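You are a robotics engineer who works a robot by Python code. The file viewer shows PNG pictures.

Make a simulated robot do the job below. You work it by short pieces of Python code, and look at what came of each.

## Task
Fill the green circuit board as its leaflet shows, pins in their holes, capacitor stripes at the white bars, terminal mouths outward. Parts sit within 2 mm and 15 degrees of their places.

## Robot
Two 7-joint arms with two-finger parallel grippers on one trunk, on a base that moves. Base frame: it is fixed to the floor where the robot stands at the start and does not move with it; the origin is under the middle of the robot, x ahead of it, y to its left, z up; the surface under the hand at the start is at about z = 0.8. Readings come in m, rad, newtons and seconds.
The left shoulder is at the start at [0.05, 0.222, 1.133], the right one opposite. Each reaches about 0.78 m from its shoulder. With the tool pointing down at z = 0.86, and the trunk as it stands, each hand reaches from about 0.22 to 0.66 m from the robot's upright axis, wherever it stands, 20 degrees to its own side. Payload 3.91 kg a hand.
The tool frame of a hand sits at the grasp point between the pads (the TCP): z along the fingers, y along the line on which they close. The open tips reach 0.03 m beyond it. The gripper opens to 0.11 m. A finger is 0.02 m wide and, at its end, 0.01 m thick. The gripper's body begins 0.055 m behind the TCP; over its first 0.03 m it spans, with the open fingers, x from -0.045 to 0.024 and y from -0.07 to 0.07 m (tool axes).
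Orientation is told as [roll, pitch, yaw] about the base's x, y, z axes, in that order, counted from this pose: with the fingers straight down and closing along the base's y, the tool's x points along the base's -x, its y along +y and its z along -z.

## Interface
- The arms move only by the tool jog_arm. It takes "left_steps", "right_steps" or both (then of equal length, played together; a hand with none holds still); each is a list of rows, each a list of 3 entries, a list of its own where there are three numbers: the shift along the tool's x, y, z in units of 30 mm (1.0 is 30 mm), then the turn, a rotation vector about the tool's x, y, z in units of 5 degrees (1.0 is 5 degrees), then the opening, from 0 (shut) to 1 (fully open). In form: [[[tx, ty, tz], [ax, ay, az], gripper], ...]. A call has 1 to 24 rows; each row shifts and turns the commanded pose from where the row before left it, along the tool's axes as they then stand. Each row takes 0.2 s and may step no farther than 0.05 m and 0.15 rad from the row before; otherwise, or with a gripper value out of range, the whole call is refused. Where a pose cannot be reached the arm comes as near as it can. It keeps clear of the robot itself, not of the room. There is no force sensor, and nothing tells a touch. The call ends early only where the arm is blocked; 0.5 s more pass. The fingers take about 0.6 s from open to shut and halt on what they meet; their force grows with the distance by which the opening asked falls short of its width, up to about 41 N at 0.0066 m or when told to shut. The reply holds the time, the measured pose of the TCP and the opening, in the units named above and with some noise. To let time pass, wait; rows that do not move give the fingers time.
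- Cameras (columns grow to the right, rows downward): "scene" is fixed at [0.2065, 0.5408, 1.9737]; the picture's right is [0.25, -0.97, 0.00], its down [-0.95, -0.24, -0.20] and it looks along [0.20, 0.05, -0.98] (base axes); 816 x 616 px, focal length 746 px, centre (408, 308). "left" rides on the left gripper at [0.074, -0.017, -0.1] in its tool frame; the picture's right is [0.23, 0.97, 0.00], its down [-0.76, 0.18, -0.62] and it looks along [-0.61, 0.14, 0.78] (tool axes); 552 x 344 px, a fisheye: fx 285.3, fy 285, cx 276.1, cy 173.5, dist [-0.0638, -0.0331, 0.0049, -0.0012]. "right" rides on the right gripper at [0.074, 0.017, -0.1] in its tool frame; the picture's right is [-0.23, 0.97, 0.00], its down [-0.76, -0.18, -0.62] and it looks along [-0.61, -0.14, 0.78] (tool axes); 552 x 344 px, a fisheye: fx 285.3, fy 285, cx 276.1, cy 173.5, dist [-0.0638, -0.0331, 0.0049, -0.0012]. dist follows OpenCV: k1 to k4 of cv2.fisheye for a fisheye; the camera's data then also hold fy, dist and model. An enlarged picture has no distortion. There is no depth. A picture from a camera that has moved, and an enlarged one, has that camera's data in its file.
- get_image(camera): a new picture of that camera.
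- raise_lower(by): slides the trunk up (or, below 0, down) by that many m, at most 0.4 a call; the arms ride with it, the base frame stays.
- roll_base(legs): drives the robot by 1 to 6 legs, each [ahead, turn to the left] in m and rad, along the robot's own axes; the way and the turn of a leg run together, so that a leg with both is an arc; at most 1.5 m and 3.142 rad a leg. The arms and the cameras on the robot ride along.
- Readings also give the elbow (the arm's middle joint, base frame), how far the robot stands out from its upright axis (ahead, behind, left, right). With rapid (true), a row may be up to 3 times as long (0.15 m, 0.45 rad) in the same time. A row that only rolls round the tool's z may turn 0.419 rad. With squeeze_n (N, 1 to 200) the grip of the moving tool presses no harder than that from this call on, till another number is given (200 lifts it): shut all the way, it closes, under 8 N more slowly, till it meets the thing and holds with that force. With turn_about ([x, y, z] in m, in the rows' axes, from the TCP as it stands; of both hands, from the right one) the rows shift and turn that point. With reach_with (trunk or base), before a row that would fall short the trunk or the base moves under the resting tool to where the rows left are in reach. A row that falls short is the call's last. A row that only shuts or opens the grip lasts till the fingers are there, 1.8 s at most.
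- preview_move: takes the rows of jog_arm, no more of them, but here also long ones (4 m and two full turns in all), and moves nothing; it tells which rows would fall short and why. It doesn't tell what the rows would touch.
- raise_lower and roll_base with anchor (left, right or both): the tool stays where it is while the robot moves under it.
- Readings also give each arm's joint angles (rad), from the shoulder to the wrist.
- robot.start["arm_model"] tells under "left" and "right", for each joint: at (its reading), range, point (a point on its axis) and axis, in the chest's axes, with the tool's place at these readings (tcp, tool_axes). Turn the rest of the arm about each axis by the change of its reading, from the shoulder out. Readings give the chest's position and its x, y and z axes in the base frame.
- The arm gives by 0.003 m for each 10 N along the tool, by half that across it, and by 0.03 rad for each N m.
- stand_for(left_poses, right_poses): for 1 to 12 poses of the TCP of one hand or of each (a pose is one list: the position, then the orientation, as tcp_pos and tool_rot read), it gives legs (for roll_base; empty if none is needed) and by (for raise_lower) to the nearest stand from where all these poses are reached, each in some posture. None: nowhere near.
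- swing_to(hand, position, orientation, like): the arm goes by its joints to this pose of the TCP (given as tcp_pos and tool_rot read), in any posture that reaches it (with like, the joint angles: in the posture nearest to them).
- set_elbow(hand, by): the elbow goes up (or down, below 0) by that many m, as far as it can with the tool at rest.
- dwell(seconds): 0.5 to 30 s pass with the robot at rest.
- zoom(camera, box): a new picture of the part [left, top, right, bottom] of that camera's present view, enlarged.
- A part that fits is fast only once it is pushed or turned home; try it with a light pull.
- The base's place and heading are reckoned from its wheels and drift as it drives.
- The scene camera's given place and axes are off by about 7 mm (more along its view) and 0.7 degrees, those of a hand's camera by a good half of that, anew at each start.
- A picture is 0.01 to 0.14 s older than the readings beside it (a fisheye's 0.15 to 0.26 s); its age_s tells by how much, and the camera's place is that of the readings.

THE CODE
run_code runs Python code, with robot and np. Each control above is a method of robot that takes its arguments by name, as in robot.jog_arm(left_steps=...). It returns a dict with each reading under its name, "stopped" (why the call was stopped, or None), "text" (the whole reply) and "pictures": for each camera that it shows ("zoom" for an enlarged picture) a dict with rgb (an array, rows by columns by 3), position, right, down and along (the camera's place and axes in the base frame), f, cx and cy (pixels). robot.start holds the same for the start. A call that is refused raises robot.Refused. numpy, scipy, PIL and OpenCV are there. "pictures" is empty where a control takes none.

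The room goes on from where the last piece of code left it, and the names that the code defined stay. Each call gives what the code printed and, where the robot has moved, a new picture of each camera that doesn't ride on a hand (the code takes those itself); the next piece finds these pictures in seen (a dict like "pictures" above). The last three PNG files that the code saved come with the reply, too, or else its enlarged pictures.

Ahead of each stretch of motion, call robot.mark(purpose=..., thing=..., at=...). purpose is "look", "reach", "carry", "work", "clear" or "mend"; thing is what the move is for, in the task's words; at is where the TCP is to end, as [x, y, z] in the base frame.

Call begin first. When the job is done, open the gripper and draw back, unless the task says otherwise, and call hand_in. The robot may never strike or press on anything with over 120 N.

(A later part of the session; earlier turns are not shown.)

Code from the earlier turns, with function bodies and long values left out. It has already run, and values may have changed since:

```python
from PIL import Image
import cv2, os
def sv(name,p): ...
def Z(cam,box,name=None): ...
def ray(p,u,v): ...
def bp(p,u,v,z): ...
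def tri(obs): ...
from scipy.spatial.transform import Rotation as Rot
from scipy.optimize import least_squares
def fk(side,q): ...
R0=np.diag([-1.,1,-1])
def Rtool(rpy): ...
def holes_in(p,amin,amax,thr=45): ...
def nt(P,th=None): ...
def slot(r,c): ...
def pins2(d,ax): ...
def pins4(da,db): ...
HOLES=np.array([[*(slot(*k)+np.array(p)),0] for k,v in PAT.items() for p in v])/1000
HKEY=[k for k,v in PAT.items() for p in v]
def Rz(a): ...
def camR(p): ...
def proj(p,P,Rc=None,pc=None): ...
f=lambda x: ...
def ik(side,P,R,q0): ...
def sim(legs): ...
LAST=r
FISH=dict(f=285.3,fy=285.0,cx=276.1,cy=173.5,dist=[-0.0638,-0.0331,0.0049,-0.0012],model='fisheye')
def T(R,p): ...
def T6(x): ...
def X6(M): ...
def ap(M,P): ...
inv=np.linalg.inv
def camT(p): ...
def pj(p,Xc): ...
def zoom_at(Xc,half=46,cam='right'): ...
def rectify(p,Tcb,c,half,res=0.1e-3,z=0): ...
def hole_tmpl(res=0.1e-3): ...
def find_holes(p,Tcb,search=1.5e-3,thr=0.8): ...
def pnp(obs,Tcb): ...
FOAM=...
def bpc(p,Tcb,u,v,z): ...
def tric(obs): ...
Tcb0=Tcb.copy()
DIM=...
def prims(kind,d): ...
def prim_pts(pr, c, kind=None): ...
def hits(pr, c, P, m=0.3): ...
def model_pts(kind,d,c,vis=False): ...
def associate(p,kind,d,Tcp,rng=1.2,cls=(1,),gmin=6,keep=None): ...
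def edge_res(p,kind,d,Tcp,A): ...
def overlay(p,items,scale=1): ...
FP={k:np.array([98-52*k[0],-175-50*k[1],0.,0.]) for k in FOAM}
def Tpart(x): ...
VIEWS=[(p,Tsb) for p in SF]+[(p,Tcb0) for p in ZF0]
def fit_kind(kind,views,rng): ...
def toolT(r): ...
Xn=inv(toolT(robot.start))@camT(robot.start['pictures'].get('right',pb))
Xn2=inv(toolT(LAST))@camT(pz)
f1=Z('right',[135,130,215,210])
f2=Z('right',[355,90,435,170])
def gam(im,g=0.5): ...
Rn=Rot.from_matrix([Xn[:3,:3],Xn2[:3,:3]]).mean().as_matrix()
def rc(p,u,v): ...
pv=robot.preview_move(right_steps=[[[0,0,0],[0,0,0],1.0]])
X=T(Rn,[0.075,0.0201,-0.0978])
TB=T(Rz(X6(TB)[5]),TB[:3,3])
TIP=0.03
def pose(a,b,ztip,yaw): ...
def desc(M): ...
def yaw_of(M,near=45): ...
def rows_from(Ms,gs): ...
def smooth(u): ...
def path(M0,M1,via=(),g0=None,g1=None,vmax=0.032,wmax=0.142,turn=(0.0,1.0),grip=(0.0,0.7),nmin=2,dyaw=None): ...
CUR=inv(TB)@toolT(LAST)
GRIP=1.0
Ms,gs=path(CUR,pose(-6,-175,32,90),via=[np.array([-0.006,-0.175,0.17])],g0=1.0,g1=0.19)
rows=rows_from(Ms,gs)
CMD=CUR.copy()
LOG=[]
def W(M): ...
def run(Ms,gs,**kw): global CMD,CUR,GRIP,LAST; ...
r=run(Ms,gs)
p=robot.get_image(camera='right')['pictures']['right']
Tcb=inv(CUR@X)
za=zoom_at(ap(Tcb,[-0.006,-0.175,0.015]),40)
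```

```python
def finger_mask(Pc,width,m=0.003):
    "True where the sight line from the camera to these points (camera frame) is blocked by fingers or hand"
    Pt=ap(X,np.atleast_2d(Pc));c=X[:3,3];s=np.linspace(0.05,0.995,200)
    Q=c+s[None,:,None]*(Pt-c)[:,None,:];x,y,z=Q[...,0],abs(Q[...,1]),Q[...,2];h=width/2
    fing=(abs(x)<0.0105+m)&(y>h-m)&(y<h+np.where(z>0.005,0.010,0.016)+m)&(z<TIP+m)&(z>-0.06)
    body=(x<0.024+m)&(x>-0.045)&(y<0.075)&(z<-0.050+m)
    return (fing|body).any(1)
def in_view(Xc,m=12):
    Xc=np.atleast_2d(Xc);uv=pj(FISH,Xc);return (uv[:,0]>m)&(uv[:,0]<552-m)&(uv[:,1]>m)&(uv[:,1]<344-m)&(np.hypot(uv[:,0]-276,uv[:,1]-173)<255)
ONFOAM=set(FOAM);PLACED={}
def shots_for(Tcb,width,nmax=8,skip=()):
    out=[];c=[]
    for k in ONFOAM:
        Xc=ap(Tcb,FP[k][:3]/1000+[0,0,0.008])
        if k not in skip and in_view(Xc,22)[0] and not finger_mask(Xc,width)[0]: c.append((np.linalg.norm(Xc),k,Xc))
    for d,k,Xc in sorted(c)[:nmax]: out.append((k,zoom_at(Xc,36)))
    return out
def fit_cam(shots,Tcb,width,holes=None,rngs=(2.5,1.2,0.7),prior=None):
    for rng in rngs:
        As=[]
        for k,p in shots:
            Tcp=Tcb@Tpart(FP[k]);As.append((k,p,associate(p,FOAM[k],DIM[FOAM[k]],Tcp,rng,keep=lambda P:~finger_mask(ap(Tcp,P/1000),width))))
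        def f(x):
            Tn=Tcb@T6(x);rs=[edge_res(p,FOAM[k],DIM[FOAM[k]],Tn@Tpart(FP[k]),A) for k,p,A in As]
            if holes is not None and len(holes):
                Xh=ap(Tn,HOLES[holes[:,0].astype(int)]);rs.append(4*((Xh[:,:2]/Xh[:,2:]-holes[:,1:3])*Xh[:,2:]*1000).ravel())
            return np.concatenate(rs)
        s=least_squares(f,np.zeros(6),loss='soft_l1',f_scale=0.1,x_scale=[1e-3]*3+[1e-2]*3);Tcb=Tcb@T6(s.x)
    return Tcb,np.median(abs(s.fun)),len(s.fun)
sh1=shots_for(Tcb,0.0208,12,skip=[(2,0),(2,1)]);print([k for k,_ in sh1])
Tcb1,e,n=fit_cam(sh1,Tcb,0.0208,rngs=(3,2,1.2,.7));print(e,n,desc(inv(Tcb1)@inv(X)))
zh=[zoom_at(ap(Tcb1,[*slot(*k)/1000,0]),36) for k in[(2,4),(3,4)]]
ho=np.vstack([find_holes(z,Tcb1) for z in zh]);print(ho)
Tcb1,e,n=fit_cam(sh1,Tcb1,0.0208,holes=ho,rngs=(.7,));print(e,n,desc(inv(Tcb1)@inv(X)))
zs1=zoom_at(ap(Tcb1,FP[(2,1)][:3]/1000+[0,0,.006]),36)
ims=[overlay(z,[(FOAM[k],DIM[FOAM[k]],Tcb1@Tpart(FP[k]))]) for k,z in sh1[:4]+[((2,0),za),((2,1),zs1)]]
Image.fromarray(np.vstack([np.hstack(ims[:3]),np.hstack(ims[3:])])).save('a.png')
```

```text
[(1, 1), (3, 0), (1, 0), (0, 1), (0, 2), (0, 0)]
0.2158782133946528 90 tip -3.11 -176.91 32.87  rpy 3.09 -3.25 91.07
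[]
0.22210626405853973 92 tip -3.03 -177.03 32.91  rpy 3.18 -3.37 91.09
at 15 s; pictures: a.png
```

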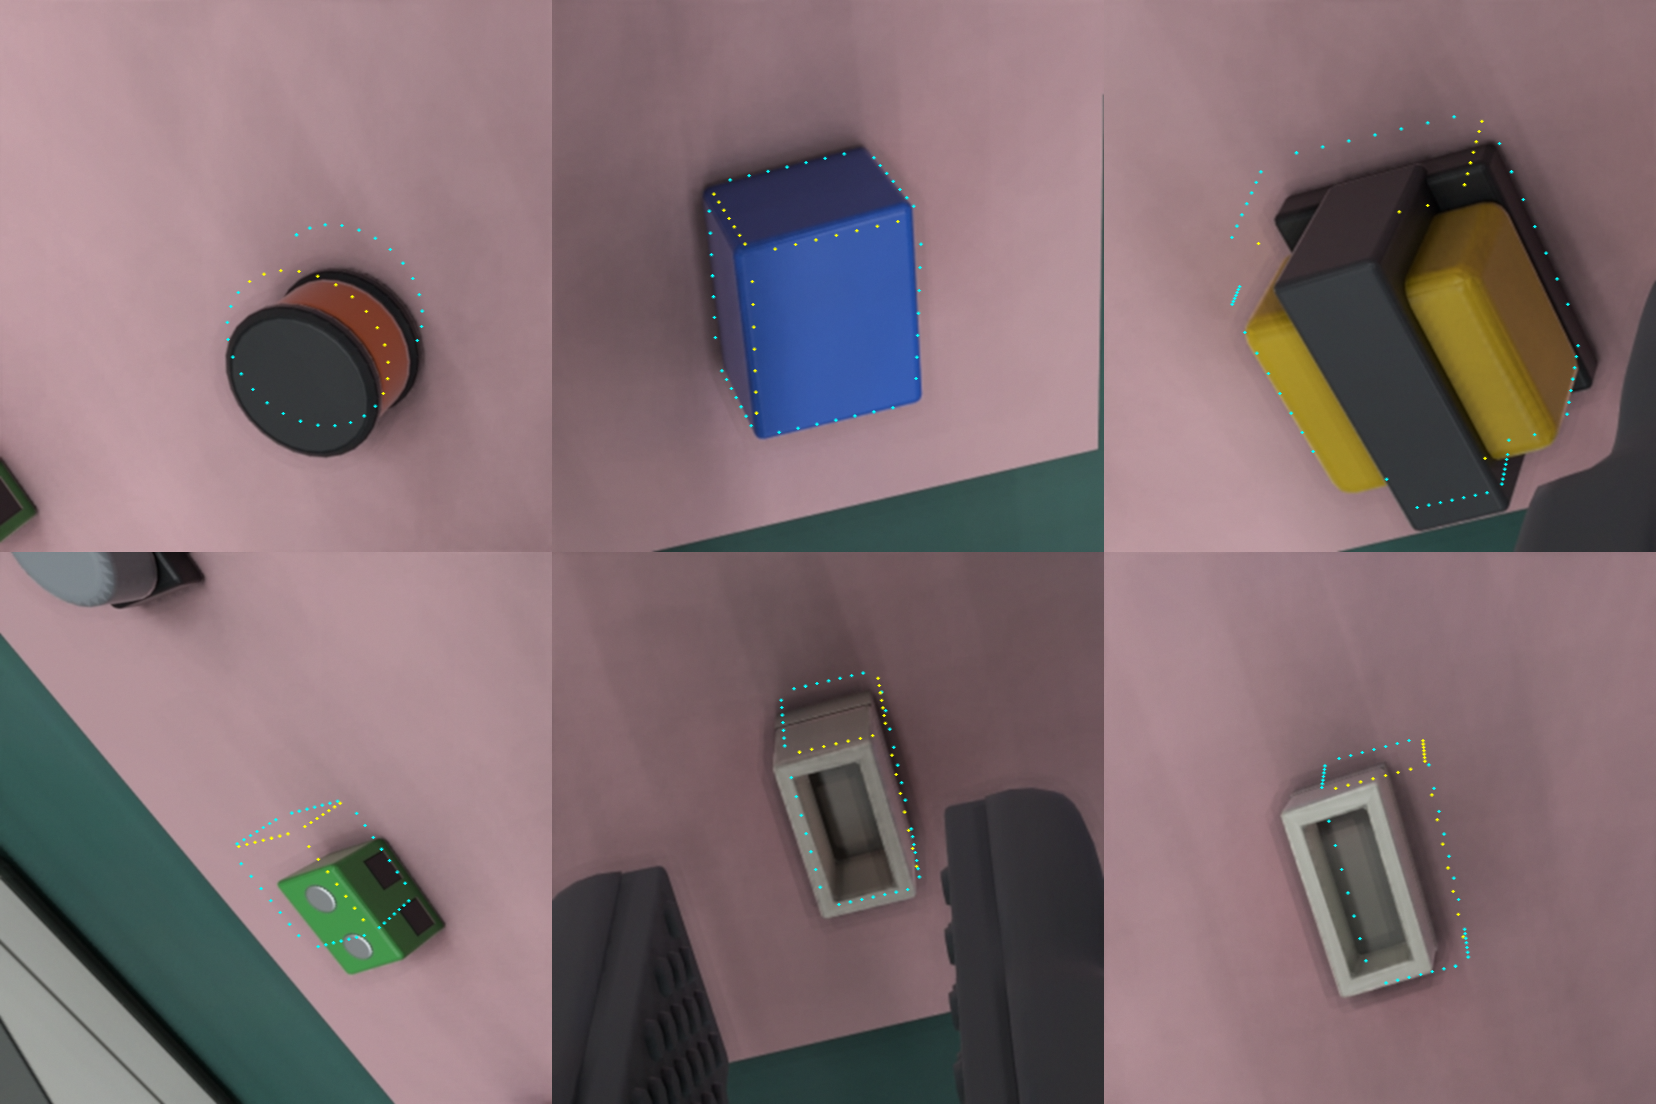

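```python
pk=[(sh1[0][1],(302,381),[*FP[(1,1)][:2],16]),(sh1[1][1],(283,327),[*FP[(3,0)][:2],15]),(sh1[3][1],(339,371),[*FP[(0,1)][:2],14.3]),(sh1[2][1],(297,403),[*FP[(1,0)][:2],22]),(za,(291,278),[*FP[(2,0)][:2],12])]
def f(x):
    Tn=Tcb@T6(x);return np.r_[np.concatenate([(pj(p,ap(Tn,np.array(P)/1000))[0]-uv)/8 for p,uv,P in pk]),x[3:]*20]
s=least_squares(f,np.zeros(6),x_scale=[1e-3]*3+[1e-2]*3);Tcb1=Tcb@T6(s.x);print(s.fun.round(2),desc(inv(Tcb1)@inv(X)))
Tcb1,e,n=fit_cam(sh1,Tcb1,0.0208,rngs=(1.5,1.0,.7));print(e,n,desc(inv(Tcb1)@inv(X)))
zh=[zoom_at(ap(Tcb1,[*slot(*k)/1000,0]),36) for k in[(2,4),(3,4)]]
ho=np.vstack([find_holes(z,Tcb1) for z in zh]);print(ho)
Tcb1,e,n=fit_cam(sh1,Tcb1,0.0208,holes=ho,rngs=(.7,));print(e,n,desc(inv(Tcb1)@inv(X)))
ims=[overlay(z,[(FOAM[k],DIM[FOAM[k]],Tcb1@Tpart(FP[k]))]) for k,z in sh1[:4]+[((2,0),za),((2,1),zs1)]]
Image.fromarray(np.vstack([np.hstack(ims[:3]),np.hstack(ims[3:])])).save('a.png')
```

```text
[ 0.14  0.2  -0.17 -0.24 -0.05 -0.15 -0.44 -0.3   0.52  0.45 -0.31  0.    0.77] tip -5.20 -176.85 32.64  rpy 0.00 -0.89 87.80
0.09583826284408867 239 tip -5.41 -176.90 32.44  rpy 0.06 -0.22 87.76
[[22.      0.0323  0.1779  0.9736]
 [48.      0.2803  0.1317  0.9667]
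 [48.      0.2807  0.132   0.9671]
 [49.      0.3207  0.1245  0.9794]]
0.10194249701978202 247 tip -5.47 -176.77 32.17  rpy 0.02 0.03 87.75
at 15 s; pictures: a.png
```

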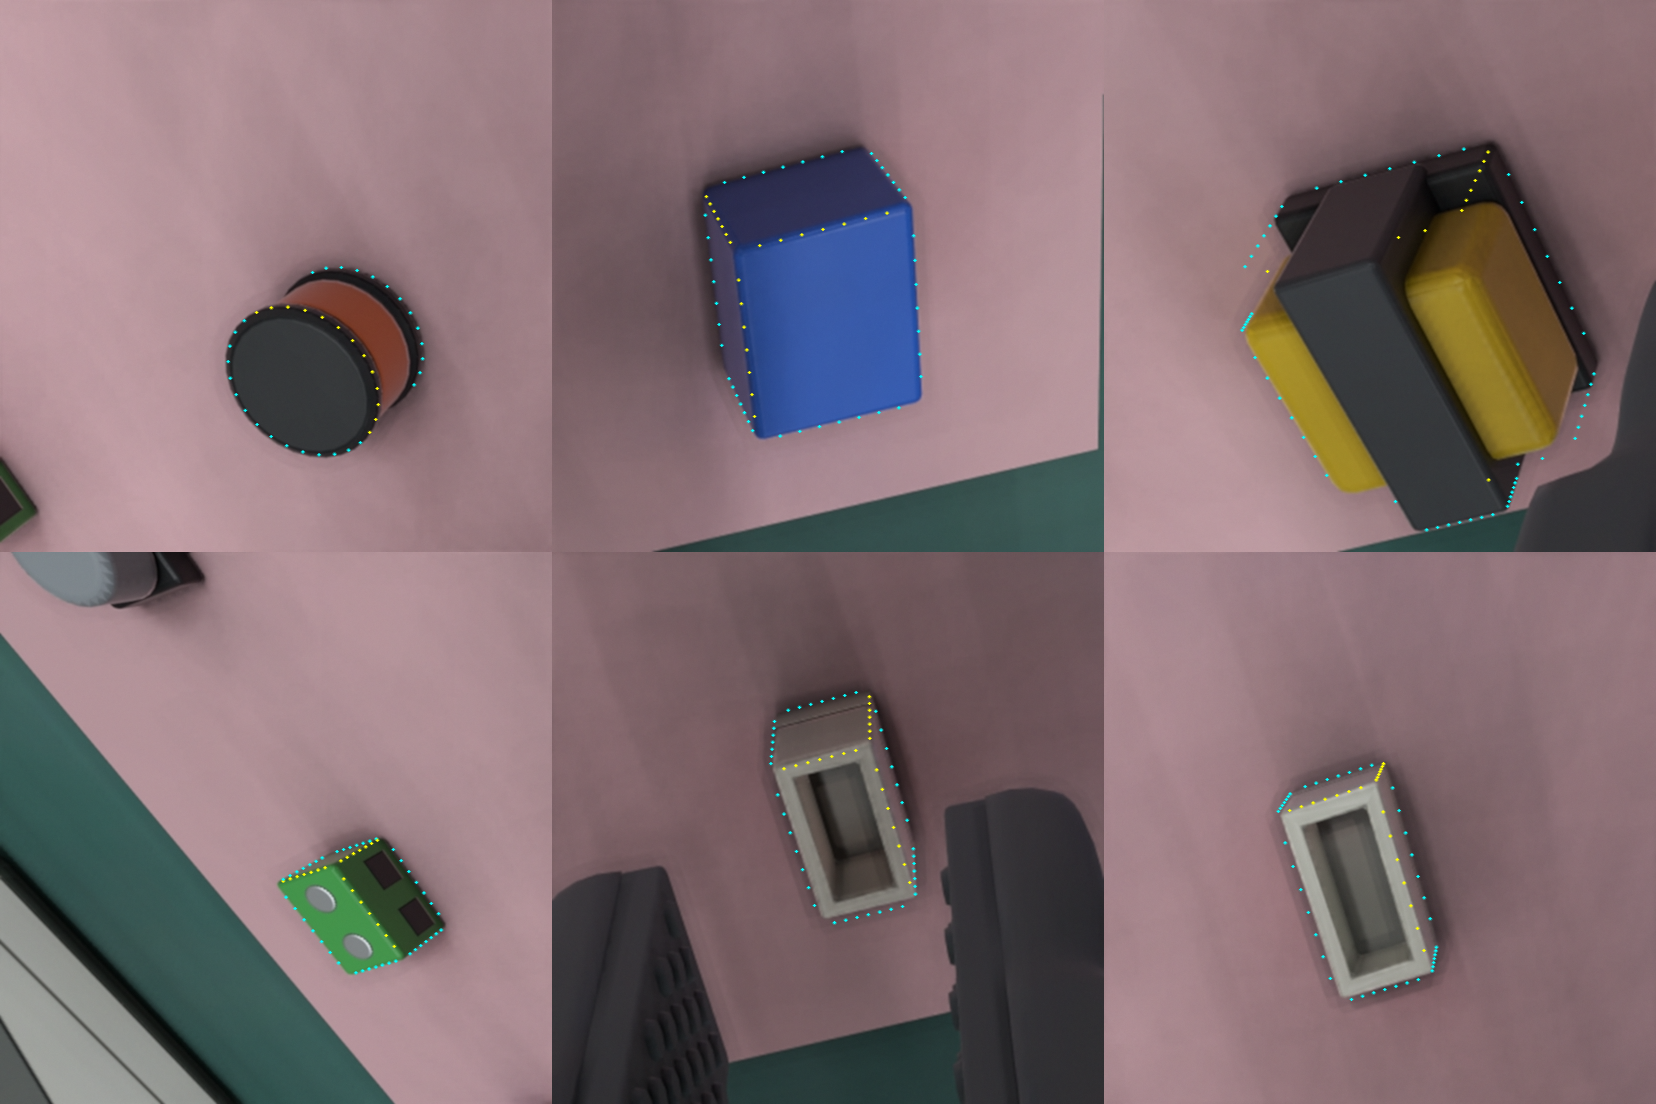

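```python
print(p['age_s'],sh1[0][1]['age_s'])
r=robot.dwell(seconds=0.5);LAST=r;print(r['clock'],desc(inv(TB)@toolT(r)),r['right_joint angles'])
sh1b=shots_for(Tcb1,0.0208,12,skip=[(2,0),(2,1)])
for k in range(2): print(np.abs(sh1b[k][1]['rgb'].astype(float)-sh1[k][1]['rgb']).mean(),sh1b[k][1]['cx'],sh1[k][1]['cx'],sh1b[k][1]['age_s'])
za2=zoom_at(ap(Tcb1,[-0.006,-0.175,0.008]),36)
ims=[overlay(z,[(FOAM[k],DIM[FOAM[k]],Tcb1@Tpart(FP[k]))]) for k,z in sh1b[:2]+[((2,0),za2)]]
Image.fromarray(np.hstack(ims)).save('a.png')
```

```text
0.22 0.22
15.7 tip -7.12 -174.59 31.53  rpy 0.34 -0.17 89.89 [1.655, 1.011, -1.906, 1.998, 1.506, -1.311, -0.518]
12.40880986137366 947.7 941.6 0.228
17.958635265700483 -282.5 -276.6 0.228
at 16 s; pictures: scene, a.png
```

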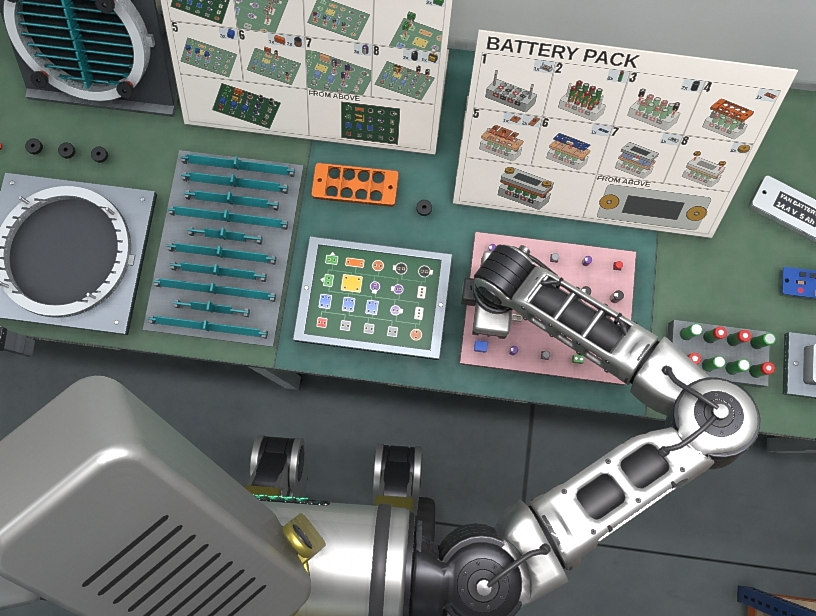

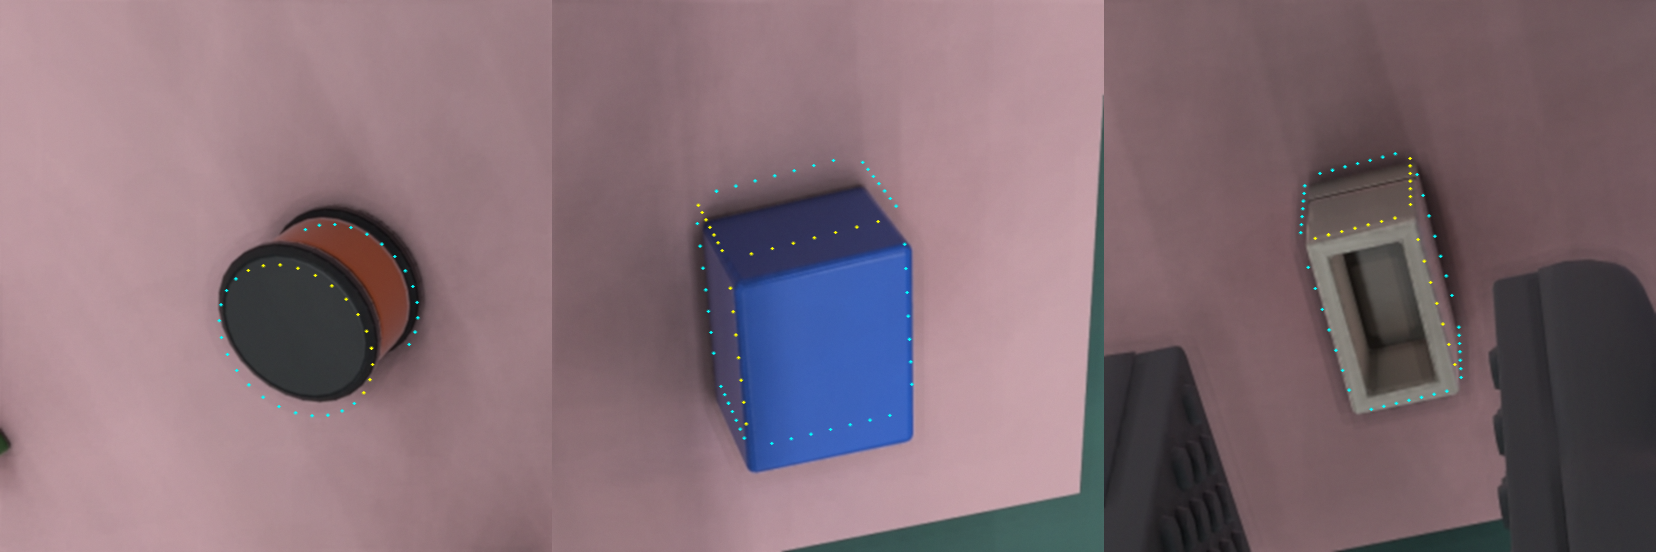

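```python
Tg=inv(Tcb1)@inv(X);Tg=T(Rz(np.radians(2.2))@Tg[:3,:3],Tg[:3,3]+[0,0,-0.0008]);Tcb2=inv(Tg@X)
Tcb2,e,n=fit_cam(sh1b,Tcb2,0.0208,rngs=(1.5,1.0,.7));print(e,n,desc(inv(Tcb2)@inv(X)))
zh=[zoom_at(ap(Tcb2,[*slot(*k)/1000,0]),36) for k in[(2,4),(3,4)]]
ho=np.vstack([find_holes(z,Tcb2) for z in zh]);print(ho[:,0])
DIM['trafo']=[22,26,3,9.6,27.6,22,22,18.5,19.5]
DIM['socket']=[8.2,15.6,12]
zs1=zoom_at(ap(Tcb2,FP[(2,1)][:3]/1000+[0,0,.006]),36);zp=zoom_at(ap(Tcb2,FP[(3,1)][:3]/1000+[0,0,.01]),36)
sh2=sh1b+[((2,0),za2),((2,1),zs1),((3,1),zp)]
def fit_dims(kind,obs,rng,cls=(1,)):
    As=[(p,Tcp,associate(p,kind,DIM[kind],Tcp,rng,cls=cls,keep=kp,gmin=3)) for p,Tcp,kp in obs];x0=np.array(DIM[kind],float)
    f=lambda x:np.concatenate([edge_res(p,kind,x,Tcp,A) for p,Tcp,A in As]+[0.05*(x-x0)])
    s=least_squares(f,x0,loss='soft_l1',f_scale=0.1);DIM[kind]=s.x.tolist();return np.median(abs(s.fun)),len(s.fun)
def obs_of(kind):
    o=[(p,Tc@Tpart(FP[k]),None) for k in FOAM if FOAM[k]==kind for p,Tc in VIEWS[:4]]
    for k,p in sh2:
        if FOAM[k]==kind:
            Tcp=Tcb2@Tpart(FP[k]);o+=3*[(p,Tcp,lambda P,Tcp=Tcp:~finger_mask(ap(Tcp,P/1000),0.0208))]
    return o
for it in range(2):
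    Tcb2,e,n=fit_cam(sh2,Tcb2,0.0208,holes=ho,rngs=(.6,));print(e,n,desc(inv(Tcb2)@inv(X)))
    for kind in DIM:
        e=fit_dims(kind,obs_of(kind),0.6)
        if it: print(kind,np.round(DIM[kind],2),e)
ims=[overlay(z,[(FOAM[k],DIM[FOAM[k]],Tcb2@Tpart(FP[k]))]) for k,z in [sh2[i] for i in(0,1,2,-3,-2,-1)]]
Image.fromarray(np.vstack([np.hstack(ims[:3]),np.hstack(ims[3:])])).save('a.png')
```

```text
0.10087385952768235 238 tip -5.33 -177.10 31.15  rpy 0.12 -0.19 89.99
[22. 48. 48. 49.]
0.11935190641250709 350 tip -5.41 -176.95 30.87  rpy 0.09 0.08 89.97
0.08499752078824072 352 tip -5.34 -176.95 30.93  rpy 0.18 0.13 89.99
socket [ 8.78 15.53 11.25] (np.float64(0.10762527298366154), 443)
relay [14.55 18.59 15.  ] (np.float64(0.08283520750974101), 381)
orange [ 9.53 25.5  18.56] (np.float64(0.05540340664945482), 164)
term [10.58 15.67 13.84] (np.float64(0.07873540036081302), 294)
purple [12.31 19.43] (np.float64(0.10920356338040456), 463)
black [15.63 24.4 ] (np.float64(0.08791096736769285), 240)
button [11.46  5.43 11.94 13.28] (np.float64(0.06233811845953881), 475)
coil [14.61 16.42] (np.float64(0.07420404988315085), 252)
trafo [21.64 25.43 15.45  9.3  27.45 21.81 21.49 18.56 19.59] (np.float64(0.058111115613016774), 197)
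at 16 s; pictures: a.png
```

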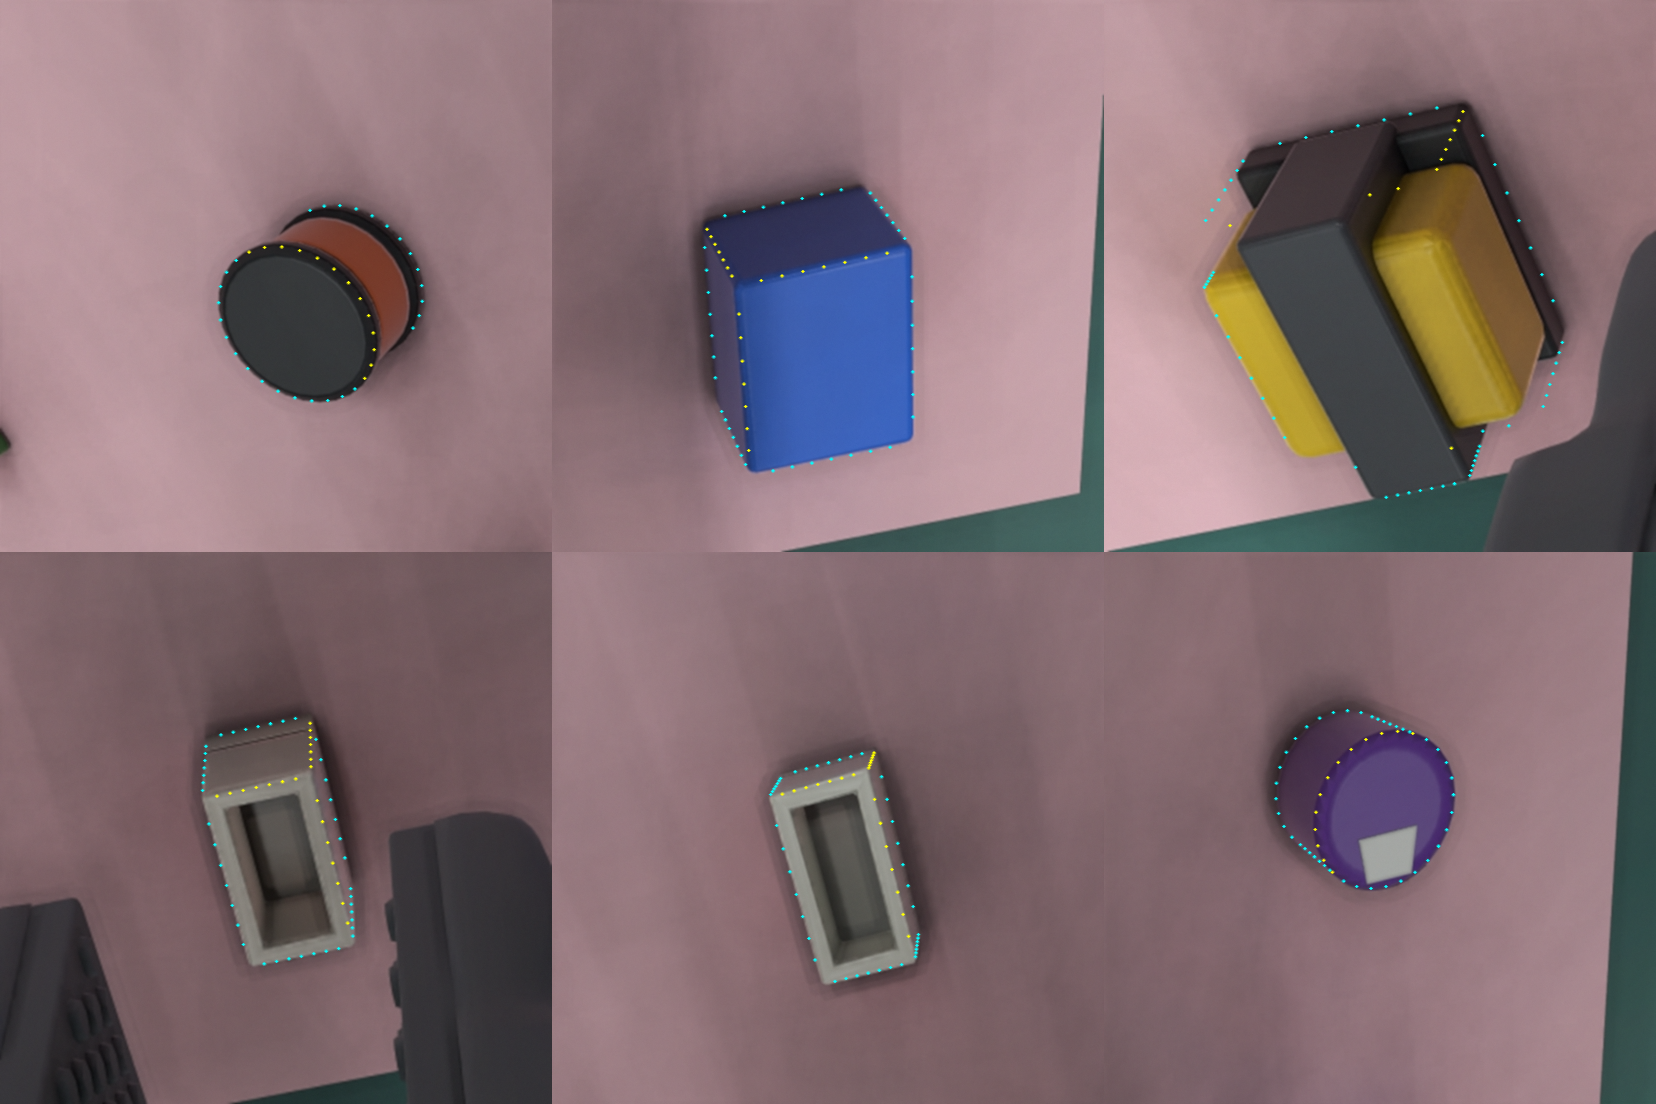

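```python
zt=zoom_at(ap(inv(X),[0,0,0.03]),46)
Image.fromarray(gam(cv2.resize(zt['rgb'],None,fx=2,fy=2,interpolation=cv2.INTER_CUBIC))).save('a.png')
print(zt['f'],zt['cx'],zt['cy'])
for w,(pa_,a),(pb_,b) in[(0.110,(f1,(275.5,118.5)),(f2,(109,156))),(0.0208,(za2,(79,346)),(za2,(389,280)))]:
    d1=Rn@rc(pa_,*a);d2=Rn@rc(pb_,*b);d1/=d1[2];d2/=d2[2];print(w,d1,d2,(d1+d2)/2,d2[1]-d1[1])
```

```text
1634.8 307.4 496.2
0.11 [-0.5097 -0.586   1.    ] [-0.5112  0.2737  1.    ] [-0.5105 -0.1561  1.    ] 0.8596460297511558
0.0208 [-0.5112 -0.2428  1.    ] [-0.5107 -0.069   1.    ] [-0.511  -0.1559  1.    ] 0.1738161053111678
at 16 s; pictures: a.png
```

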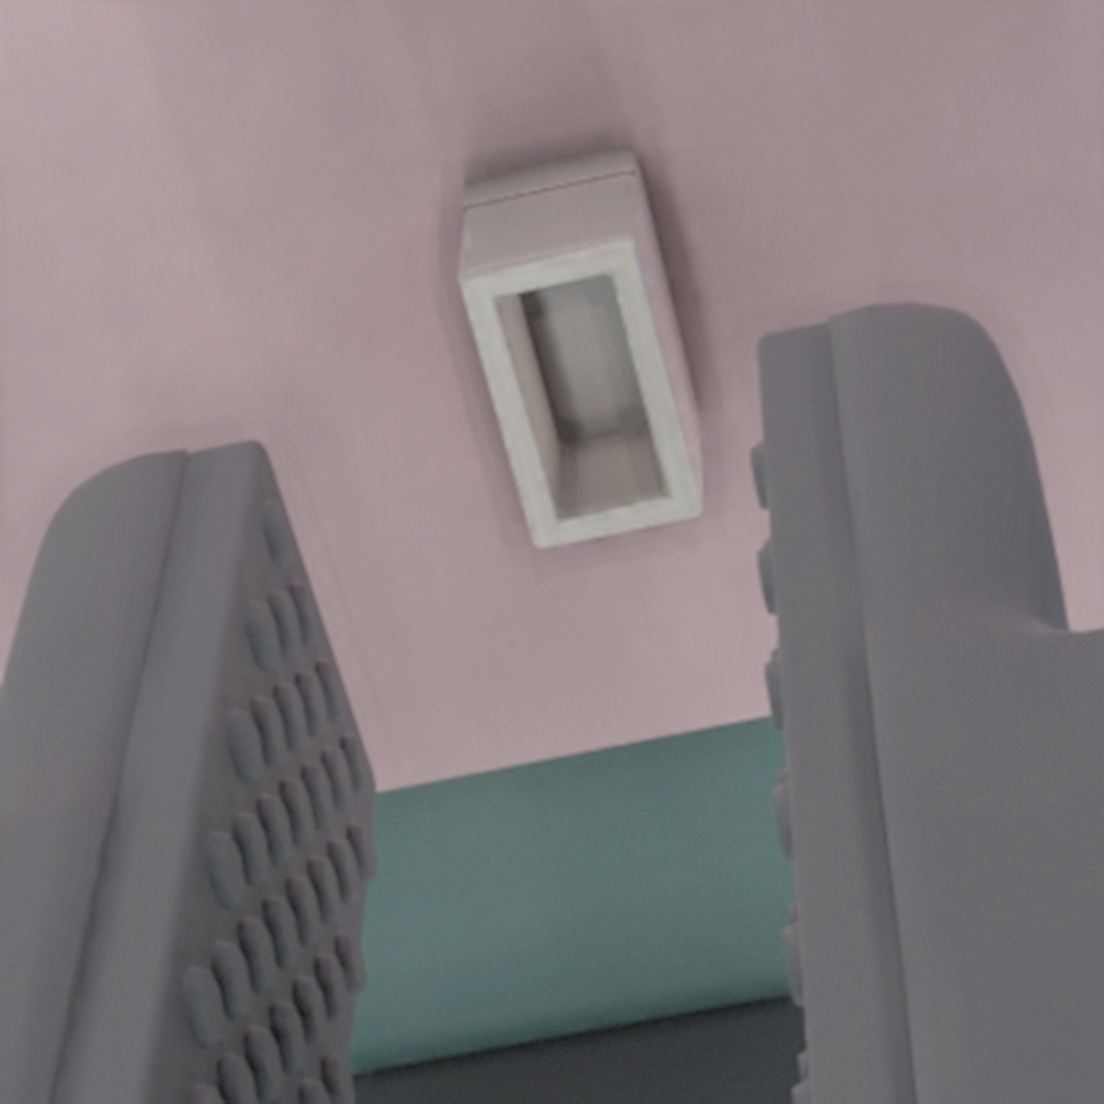

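```python
X=T(Rn,[0.0764,0.0203,-0.100])
def about_tip(rv): 
    R=Rot.from_rotvec(rv).as_matrix();t=np.array([0,0,TIP]);return T(R,t-R@t)
X0=X.copy()
CAL=[(toolT(dict(right_tool_rot=[-0.001,0.001,0.171],right_tcp_pos=[0.4358,0.7507,1.1377])),Tcb0,0.3),(toolT(LAST),Tcb2,1.0)]
def calibrate(show=True):
    global X,TB
    def f(x):
        Xx=about_tip([x[4],x[5],0])@X0;B=T(Rz(x[3]),x[:3]);rs=[]
        for Tr,Tc,w in CAL:
            A=inv(B)@Tr;V=inv(Tc)@inv(Xx)
            rs+=[w*(ap(A,[0,0,TIP])-ap(V,[0,0,TIP]))/0.0006,w*Rot.from_matrix(A[:3,:3]@V[:3,:3].T).as_rotvec()/0.002]
        return np.concatenate(rs)
    s=least_squares(f,np.r_[TB[:3,3],X6(TB)[5],0,0],x_scale=1e-3,loss='soft_l1')
    X=about_tip([s.x[4],s.x[5],0])@X0;TB=T(Rz(s.x[3]),s.x[:3])
    if show: print('TB',s.x[:4],'tilt',np.degrees(s.x[4:]));print(s.fun.reshape(-1,6).round(1)[-6:])
calibrate()
CUR=inv(Tcb2)@inv(X);CMD=CUR.copy();print(desc(CUR))
def hold(Ms,gs,n=3): return Ms+[Ms[-1]]*n,np.r_[gs,[gs[-1]]*n]
def locate_foam(k,width,nmax=5,held=None,rngs=(1.6,0.9,0.6),show=False,guess=None):
    "camera pose from the parts still on the foam, with the expected pose as a weak prior"
    G=CUR if guess is None else guess;Tc=inv(G@X);sh=shots_for(Tc,width,nmax,skip=[k])
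    if k is not None: sh=[(k,zoom_at(ap(Tc,FP[k][:3]/1000+[0,0,.007]),40))]+sh
    M=G.copy()
    for rng in rngs:
        Tc=inv(M@X);As=[]
        for kk,p in sh:
            Tcp=Tc@Tpart(FP[kk]);As.append((kk,p,associate(p,FOAM[kk],DIM[FOAM[kk]],Tcp,rng,gmin=3,keep=lambda P:~finger_mask(ap(Tcp,P/1000),width,0.0012))))
        def f(x):
            Mn=M@about_tip(x[3:])@T(np.eye(3),x[:3]);Tn=inv(Mn@X)
            rs=[edge_res(p,FOAM[kk],DIM[FOAM[kk]],Tn@Tpart(FP[kk]),A) for kk,p,A in As]
            return np.concatenate(rs+[(ap(Mn,[0,0,TIP])-ap(G,[0,0,TIP]))*1000*[.1,.1,.25],np.degrees(Rot.from_matrix(Mn[:3,:3]@G[:3,:3].T).as_rotvec())*1.0])
        s=least_squares(f,np.zeros(6),loss='soft_l1',f_scale=0.12,x_scale=[1e-3]*3+[1e-2]*3);M=M@about_tip(s.x[3:])@T(np.eye(3),s.x[:3])
    print('  foam fit',desc(M),'res %.2f n %d parts %d'%(np.median(abs(s.fun)),len(s.fun),len(sh)))
    return M,sh
DIM['socket']=[8.3,15.5,11.2];DIM['trafo']=[21.6,25.5,2.8,9.4,27.5,21.8,21.4,18.5,19.5]
Ms,gs=hold(*path(CUR,pose(-6,-175,2.5,90),g0=GRIP,g1=0.16,vmax=0.014))
r=run(Ms,gs)
M,sh=locate_foam((2,0),r['right_width']);CUR=M
Tc=inv(M@X)
sv('a.png',dict(rgb=np.hstack([overlay(z,[(FOAM[k],DIM[FOAM[k]],Tc@Tpart(FP[k]))]) for k,z in sh[:2]])))
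```

```text
TB [0.4532 0.6762 0.8166 0.1058] tilt [0.1426 0.312 ]
[[-0.8 -0.1 -0.4 -0.8 -0.2  0.2]
 [ 0.2  0.   0.1 -0.   0.2 -0.2]]
tip -5.15 -175.56 28.73  rpy 0.32 -0.18 89.99
t=16.7 n=5 read tip -5.94 -175.62 1.90  rpy -0.40 0.23 89.97 | read-cmd [ 0.1 -0.6 -0.6] w 17.9 
  foam fit tip -6.37 -175.49 3.53  rpy -0.05 0.23 89.95 res 0.12 n 248 parts 6
at 17 s; pictures: scene, a.png
```

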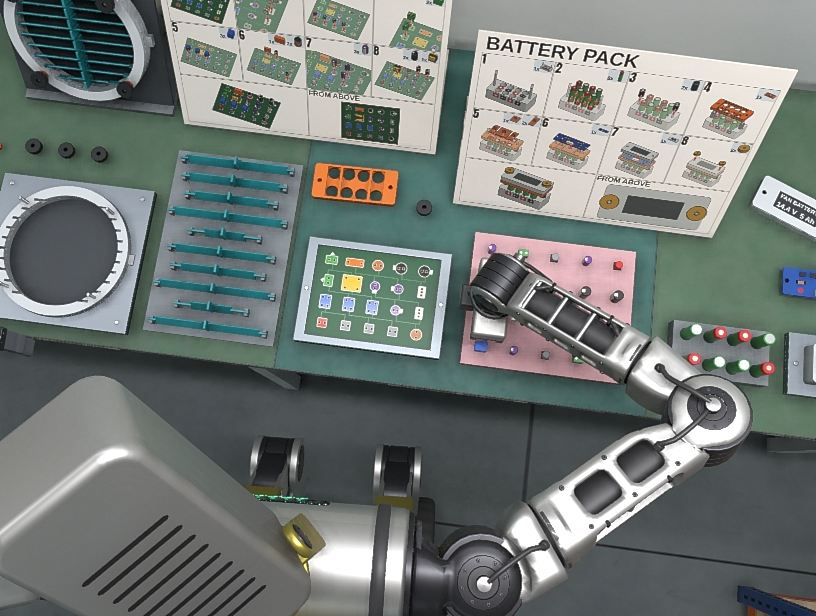

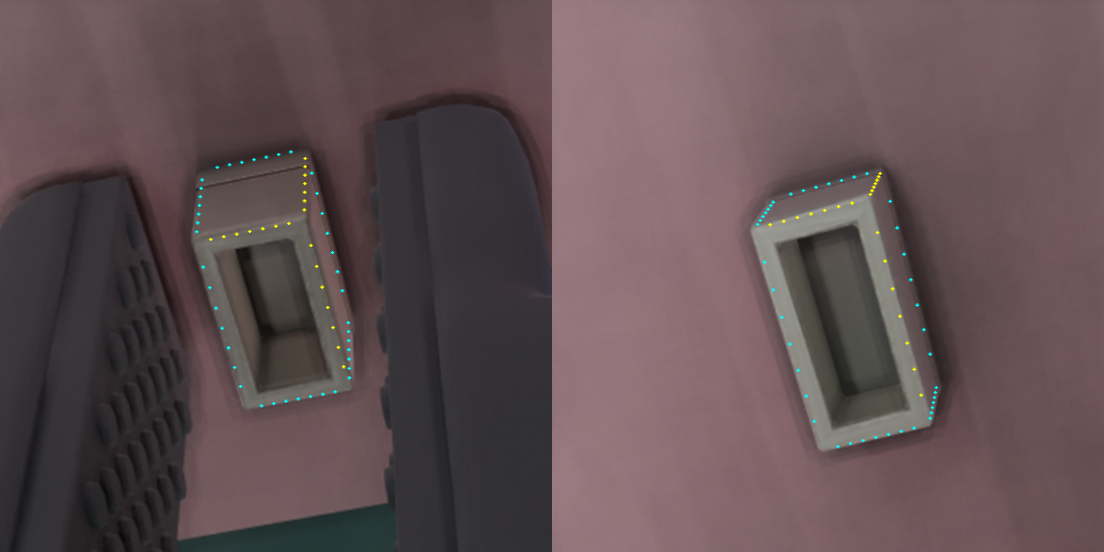

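```python
DIM['socket']=[8.75,15.6,11.1]
Mpre,shpre=locate_foam((2,0),r['right_width'],rngs=(.7,.5));CUR=Mpre.copy()
tgt=CUR.copy();tgt[:2,3]+=(np.array([-6,-175])/1000-ap(CUR,[0,0,TIP])[:2])
r=run([CUR,tgt,tgt,tgt],[GRIP,0,0],squeeze_n=20)
Mg,shg=locate_foam((2,0),r['right_width'],rngs=(1,.6))
Tc=inv(Mg@X)
sv('a.png',dict(rgb=np.hstack([overlay(z,[(FOAM[k],DIM[FOAM[k]],Tc@Tpart(FP[k]))]) for k,z in shg[:2]])))
```

```text
foam fit tip -6.41 -175.51 3.52  rpy -0.10 0.24 89.95 res 0.08 n 241 parts 6
t=18.0 n=3 read tip -5.41 -174.47 2.70  rpy -0.40 0.23 89.97 | read-cmd [0.2 0.  0.2] w 7.8 
  foam fit tip -5.54 -174.17 3.94  rpy -0.07 0.14 90.03 res 0.08 n 218 parts 6
at 18 s; pictures: scene, a.png
```

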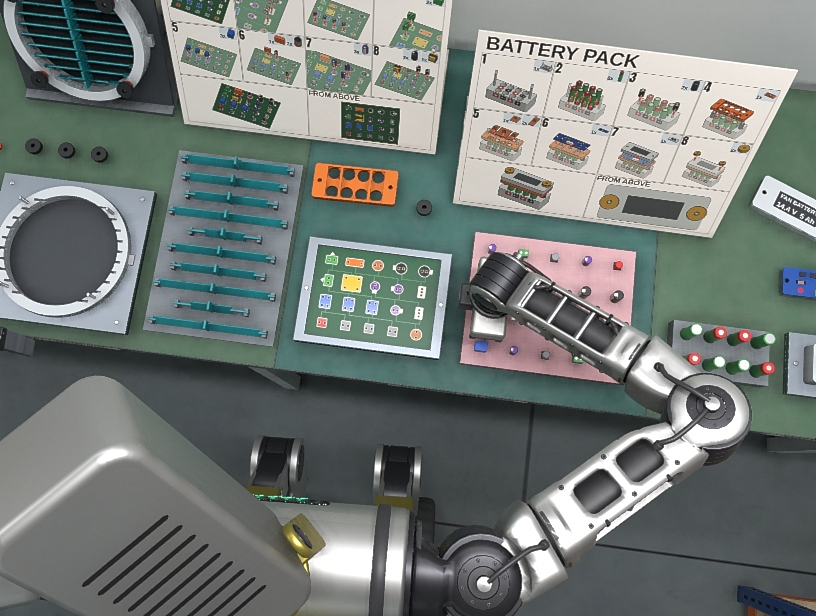

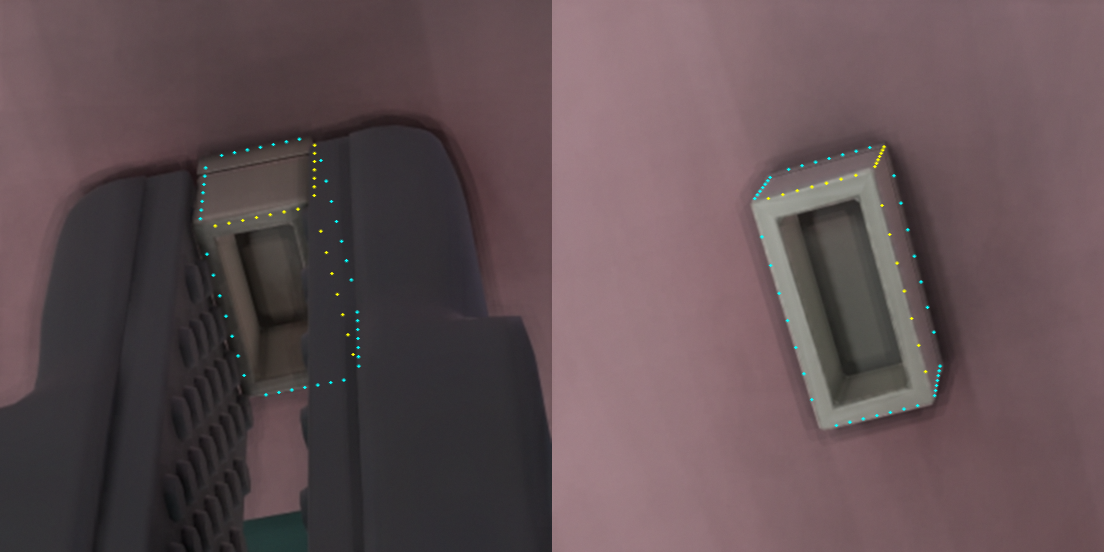

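```python
CUR=Mg.copy()
def arc(M0,M1,h0,h1=None,**kw):
    "up, over and down; h = height (mm, tips) of the control points"
    h1=h0 if h1 is None else h1
    p0,p1=M0[:3,3],M1[:3,3];a=np.r_[p0[:2],h0/1000+TIP];b=np.r_[p1[:2],h1/1000+TIP]
    return path(M0,M1,via=[(p0+a)/2,a,b,(p1+b)/2],**kw)
HP=inv(Mg)@Tpart(FP[(2,0)]);HP[1,3]=0;print(HP[:3,3]*1000)   # part in the tool frame
HP_g=HP.copy();ONFOAM.discard((2,0))
def goal(sl,dyaw,z,HP): return Tpart([*slot(*sl),z,np.radians(dyaw)])@inv(HP)
G=goal((1,4),-90,11,HP);print(desc(G))
Ms,gs=hold(*arc(CUR,G,62,55,g0=0,g1=0,turn=(0.17,0.9)))
print(len(gs));print([desc(m)[4:] for m in Ms[:5]+Ms[-7:-3]])
robot.mark(purpose='carry',thing='white socket',at=W(goal((1,4),-90,0,HP)))
r=run(Ms,gs)
def locate_board(width,guess=None,nmax=5,search=2.0e-3,near=None):
    G=CUR if guess is None else guess;Tc=inv(G@X)
    free=np.array([k not in PLACED for k in HKEY]);Xc=ap(Tc,HOLES)
    vis=free&in_view(Xc,6)&~finger_mask(Xc,width,0.002)
    uv=pj(FISH,Xc);left=set(np.where(vis)[0]);shots=[]
    while left and len(shots)<nmax:
        L=np.array(sorted(left));best=None
        for i in L:
            grp=L[(abs(uv[L]-uv[i]).max(1)<70)];c=(uv[grp].max(0)+uv[grp].min(0))/2;grp=L[abs(uv[L]-c).max(1)<44]
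            if best is None or len(grp)>len(best[1]): best=(c,grp)
        if len(best[1])==0: break
        c=np.clip(best[0],[52,52],[500,292]);shots.append(Z('right',[int(c[0]-52),int(c[1]-52),int(c[0]+52),int(c[1]+52)]));left-=set(best[1])
    M=G.copy();obs=np.zeros((0,4))
    for sr in(search,0.6e-3):
        Tc=inv(M@X);obs=np.vstack([np.zeros((0,4))]+[find_holes(z,Tc,sr,0.85) for z in shots]);obs=obs[free[obs[:,0].astype(int)]]
        P=HOLES[obs[:,0].astype(int)]
        def f(x):
            Mn=M@about_tip(x[3:])@T(np.eye(3),x[:3]);Xh=ap(inv(Mn@X),P)
            return np.r_[((Xh[:,:2]/Xh[:,2:]-obs[:,1:3])*Xh[:,2:]*1000).ravel(),(ap(Mn,[0,0,TIP])-ap(G,[0,0,TIP]))*1000*0.02,np.degrees(Rot.from_matrix(Mn[:3,:3]@G[:3,:3].T).as_rotvec())*0.08]
        s=least_squares(f,np.zeros(6),loss='soft_l1',f_scale=0.05,x_scale=[1e-3]*3+[1e-2]*3);M=M@about_tip(s.x[3:])@T(np.eye(3),s.x[:3])
    print('  board fit',desc(M),'res %.3f holes %d shots %d'%(s.fun[:-6].std() if len(obs) else -1,len(set(obs[:,0])),len(shots)))
    return M,shots,obs
M,shb,obs=locate_board(r['right_width'],search=3e-3)
zh=zoom_at(ap(inv(X),[0,0,0.032]),40)
sv('a.png',dict(rgb=np.hstack([overlay(zh,[('socket',DIM['socket'],inv(X)@HP)]),shb[0]['rgb']])))
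```

```text
[ 0.8185  0.     33.9422]
tip 17.83 -73.99 14.94  rpy -0.07 0.14 0.03
20
['-5.54 -174.17 3.94  rpy -0.07 0.14 90.03', '-5.54 -174.17 5.41  rpy -0.07 0.14 90.03', '-5.53 -174.12 9.57  rpy -0.07 0.14 90.03', '-5.42 -173.63 16.06  rpy -0.07 0.14 89.35', '-4.96 -171.65 24.27  rpy -0.07 0.14 82.88', '17.48 -75.51 26.91  rpy -0.07 0.14 8.45', '17.79 -74.16 20.57  rpy -0.07 0.14 1.90', '17.83 -74.00 16.41  rpy -0.07 0.14 0.03', '17.83 -73.99 14.94  rpy -0.07 0.14 0.03']
t=22.1 n=20 read tip 18.60 -75.46 14.20  rpy 0.00 0.11 -0.16 | read-cmd [ 0.8 -1.1  0.5] w 7.8 
  board fit tip 19.75 -74.39 14.18  rpy 0.16 0.02 -0.06 res 0.036 holes 43 shots 5
at 22 s; pictures: scene, a.png
```

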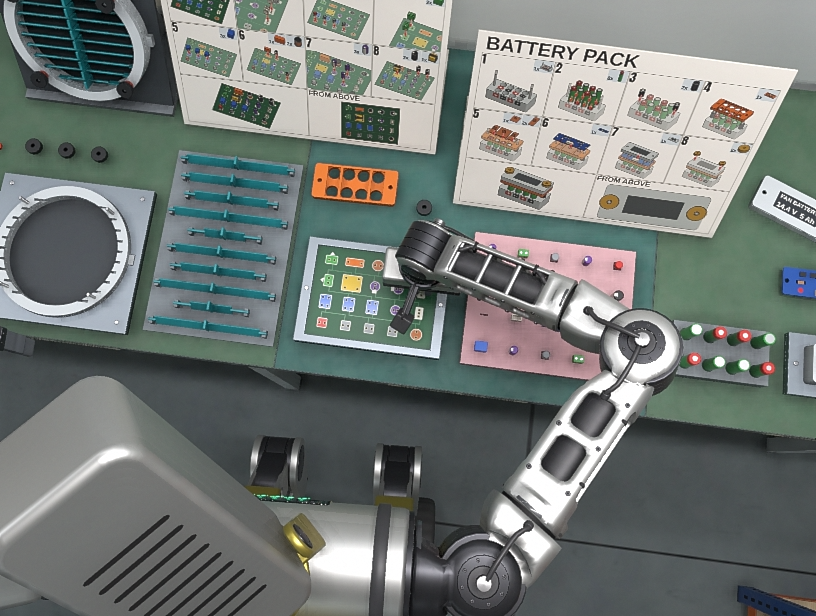

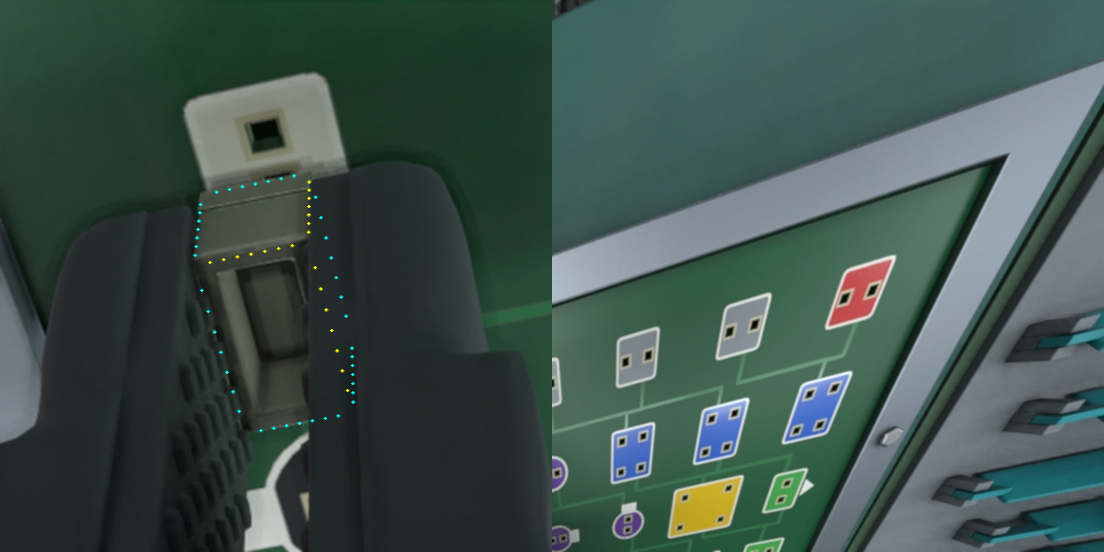

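```python
CAL.append((toolT(LAST),inv(M@X),1.5));CUR=M.copy()
def perr(M,HP,sl,dyaw):
    Pp=M@HP;e=Pp[:3,3]*1000-[*slot(*sl),0];a=Rot.from_matrix(Pp[:3,:3]@Rz(-np.radians(dyaw))).as_euler('xyz',degrees=True)
    print('  PART off a %.2f b %.2f z %.2f  tilt %.2f %.2f yaw %.2f'%(*e,*a));return e,a
perr(M,HP,(1,4),-90)
G=goal((1,4),-90,6.5,HP)
r=run(*hold(*path(CUR,G,g0=0,g1=0)))
M,shb,obs=locate_board(r['right_width']);CUR=M.copy();perr(M,HP,(1,4),-90)
print(r['right_joint angles'],LOG[-2]['r']['right_joint angles'])
zh=zoom_at(ap(inv(X),[0,0,0.032]),40)
sv('a.png',dict(rgb=np.hstack([gam(zh['rgb'],.7),Z('scene',[470,295,520,333])['rgb'][32:584,100:652]])))
```

```text
PART off a 1.93 b -0.38 z 10.24  tilt 0.22 -0.13 yaw -0.09
t=23.2 n=5 read tip 17.46 -73.83 10.50  rpy 0.00 0.11 -0.16 | read-cmd [1.6 0.1 0.5] w 7.8 
  board fit tip 18.19 -73.55 10.69  rpy 0.19 -0.00 0.00 res 0.028 holes 43 shots 5
  PART off a 0.37 b 0.47 z 6.75  tilt 0.26 -0.15 yaw -0.02
[1.588, 0.658, -1.871, 1.829, 1.508, -1.286, 1.244] [1.597, 0.66, -1.868, 1.827, 1.517, -1.293, 1.237]
at 23 s; pictures: scene, a.png
```

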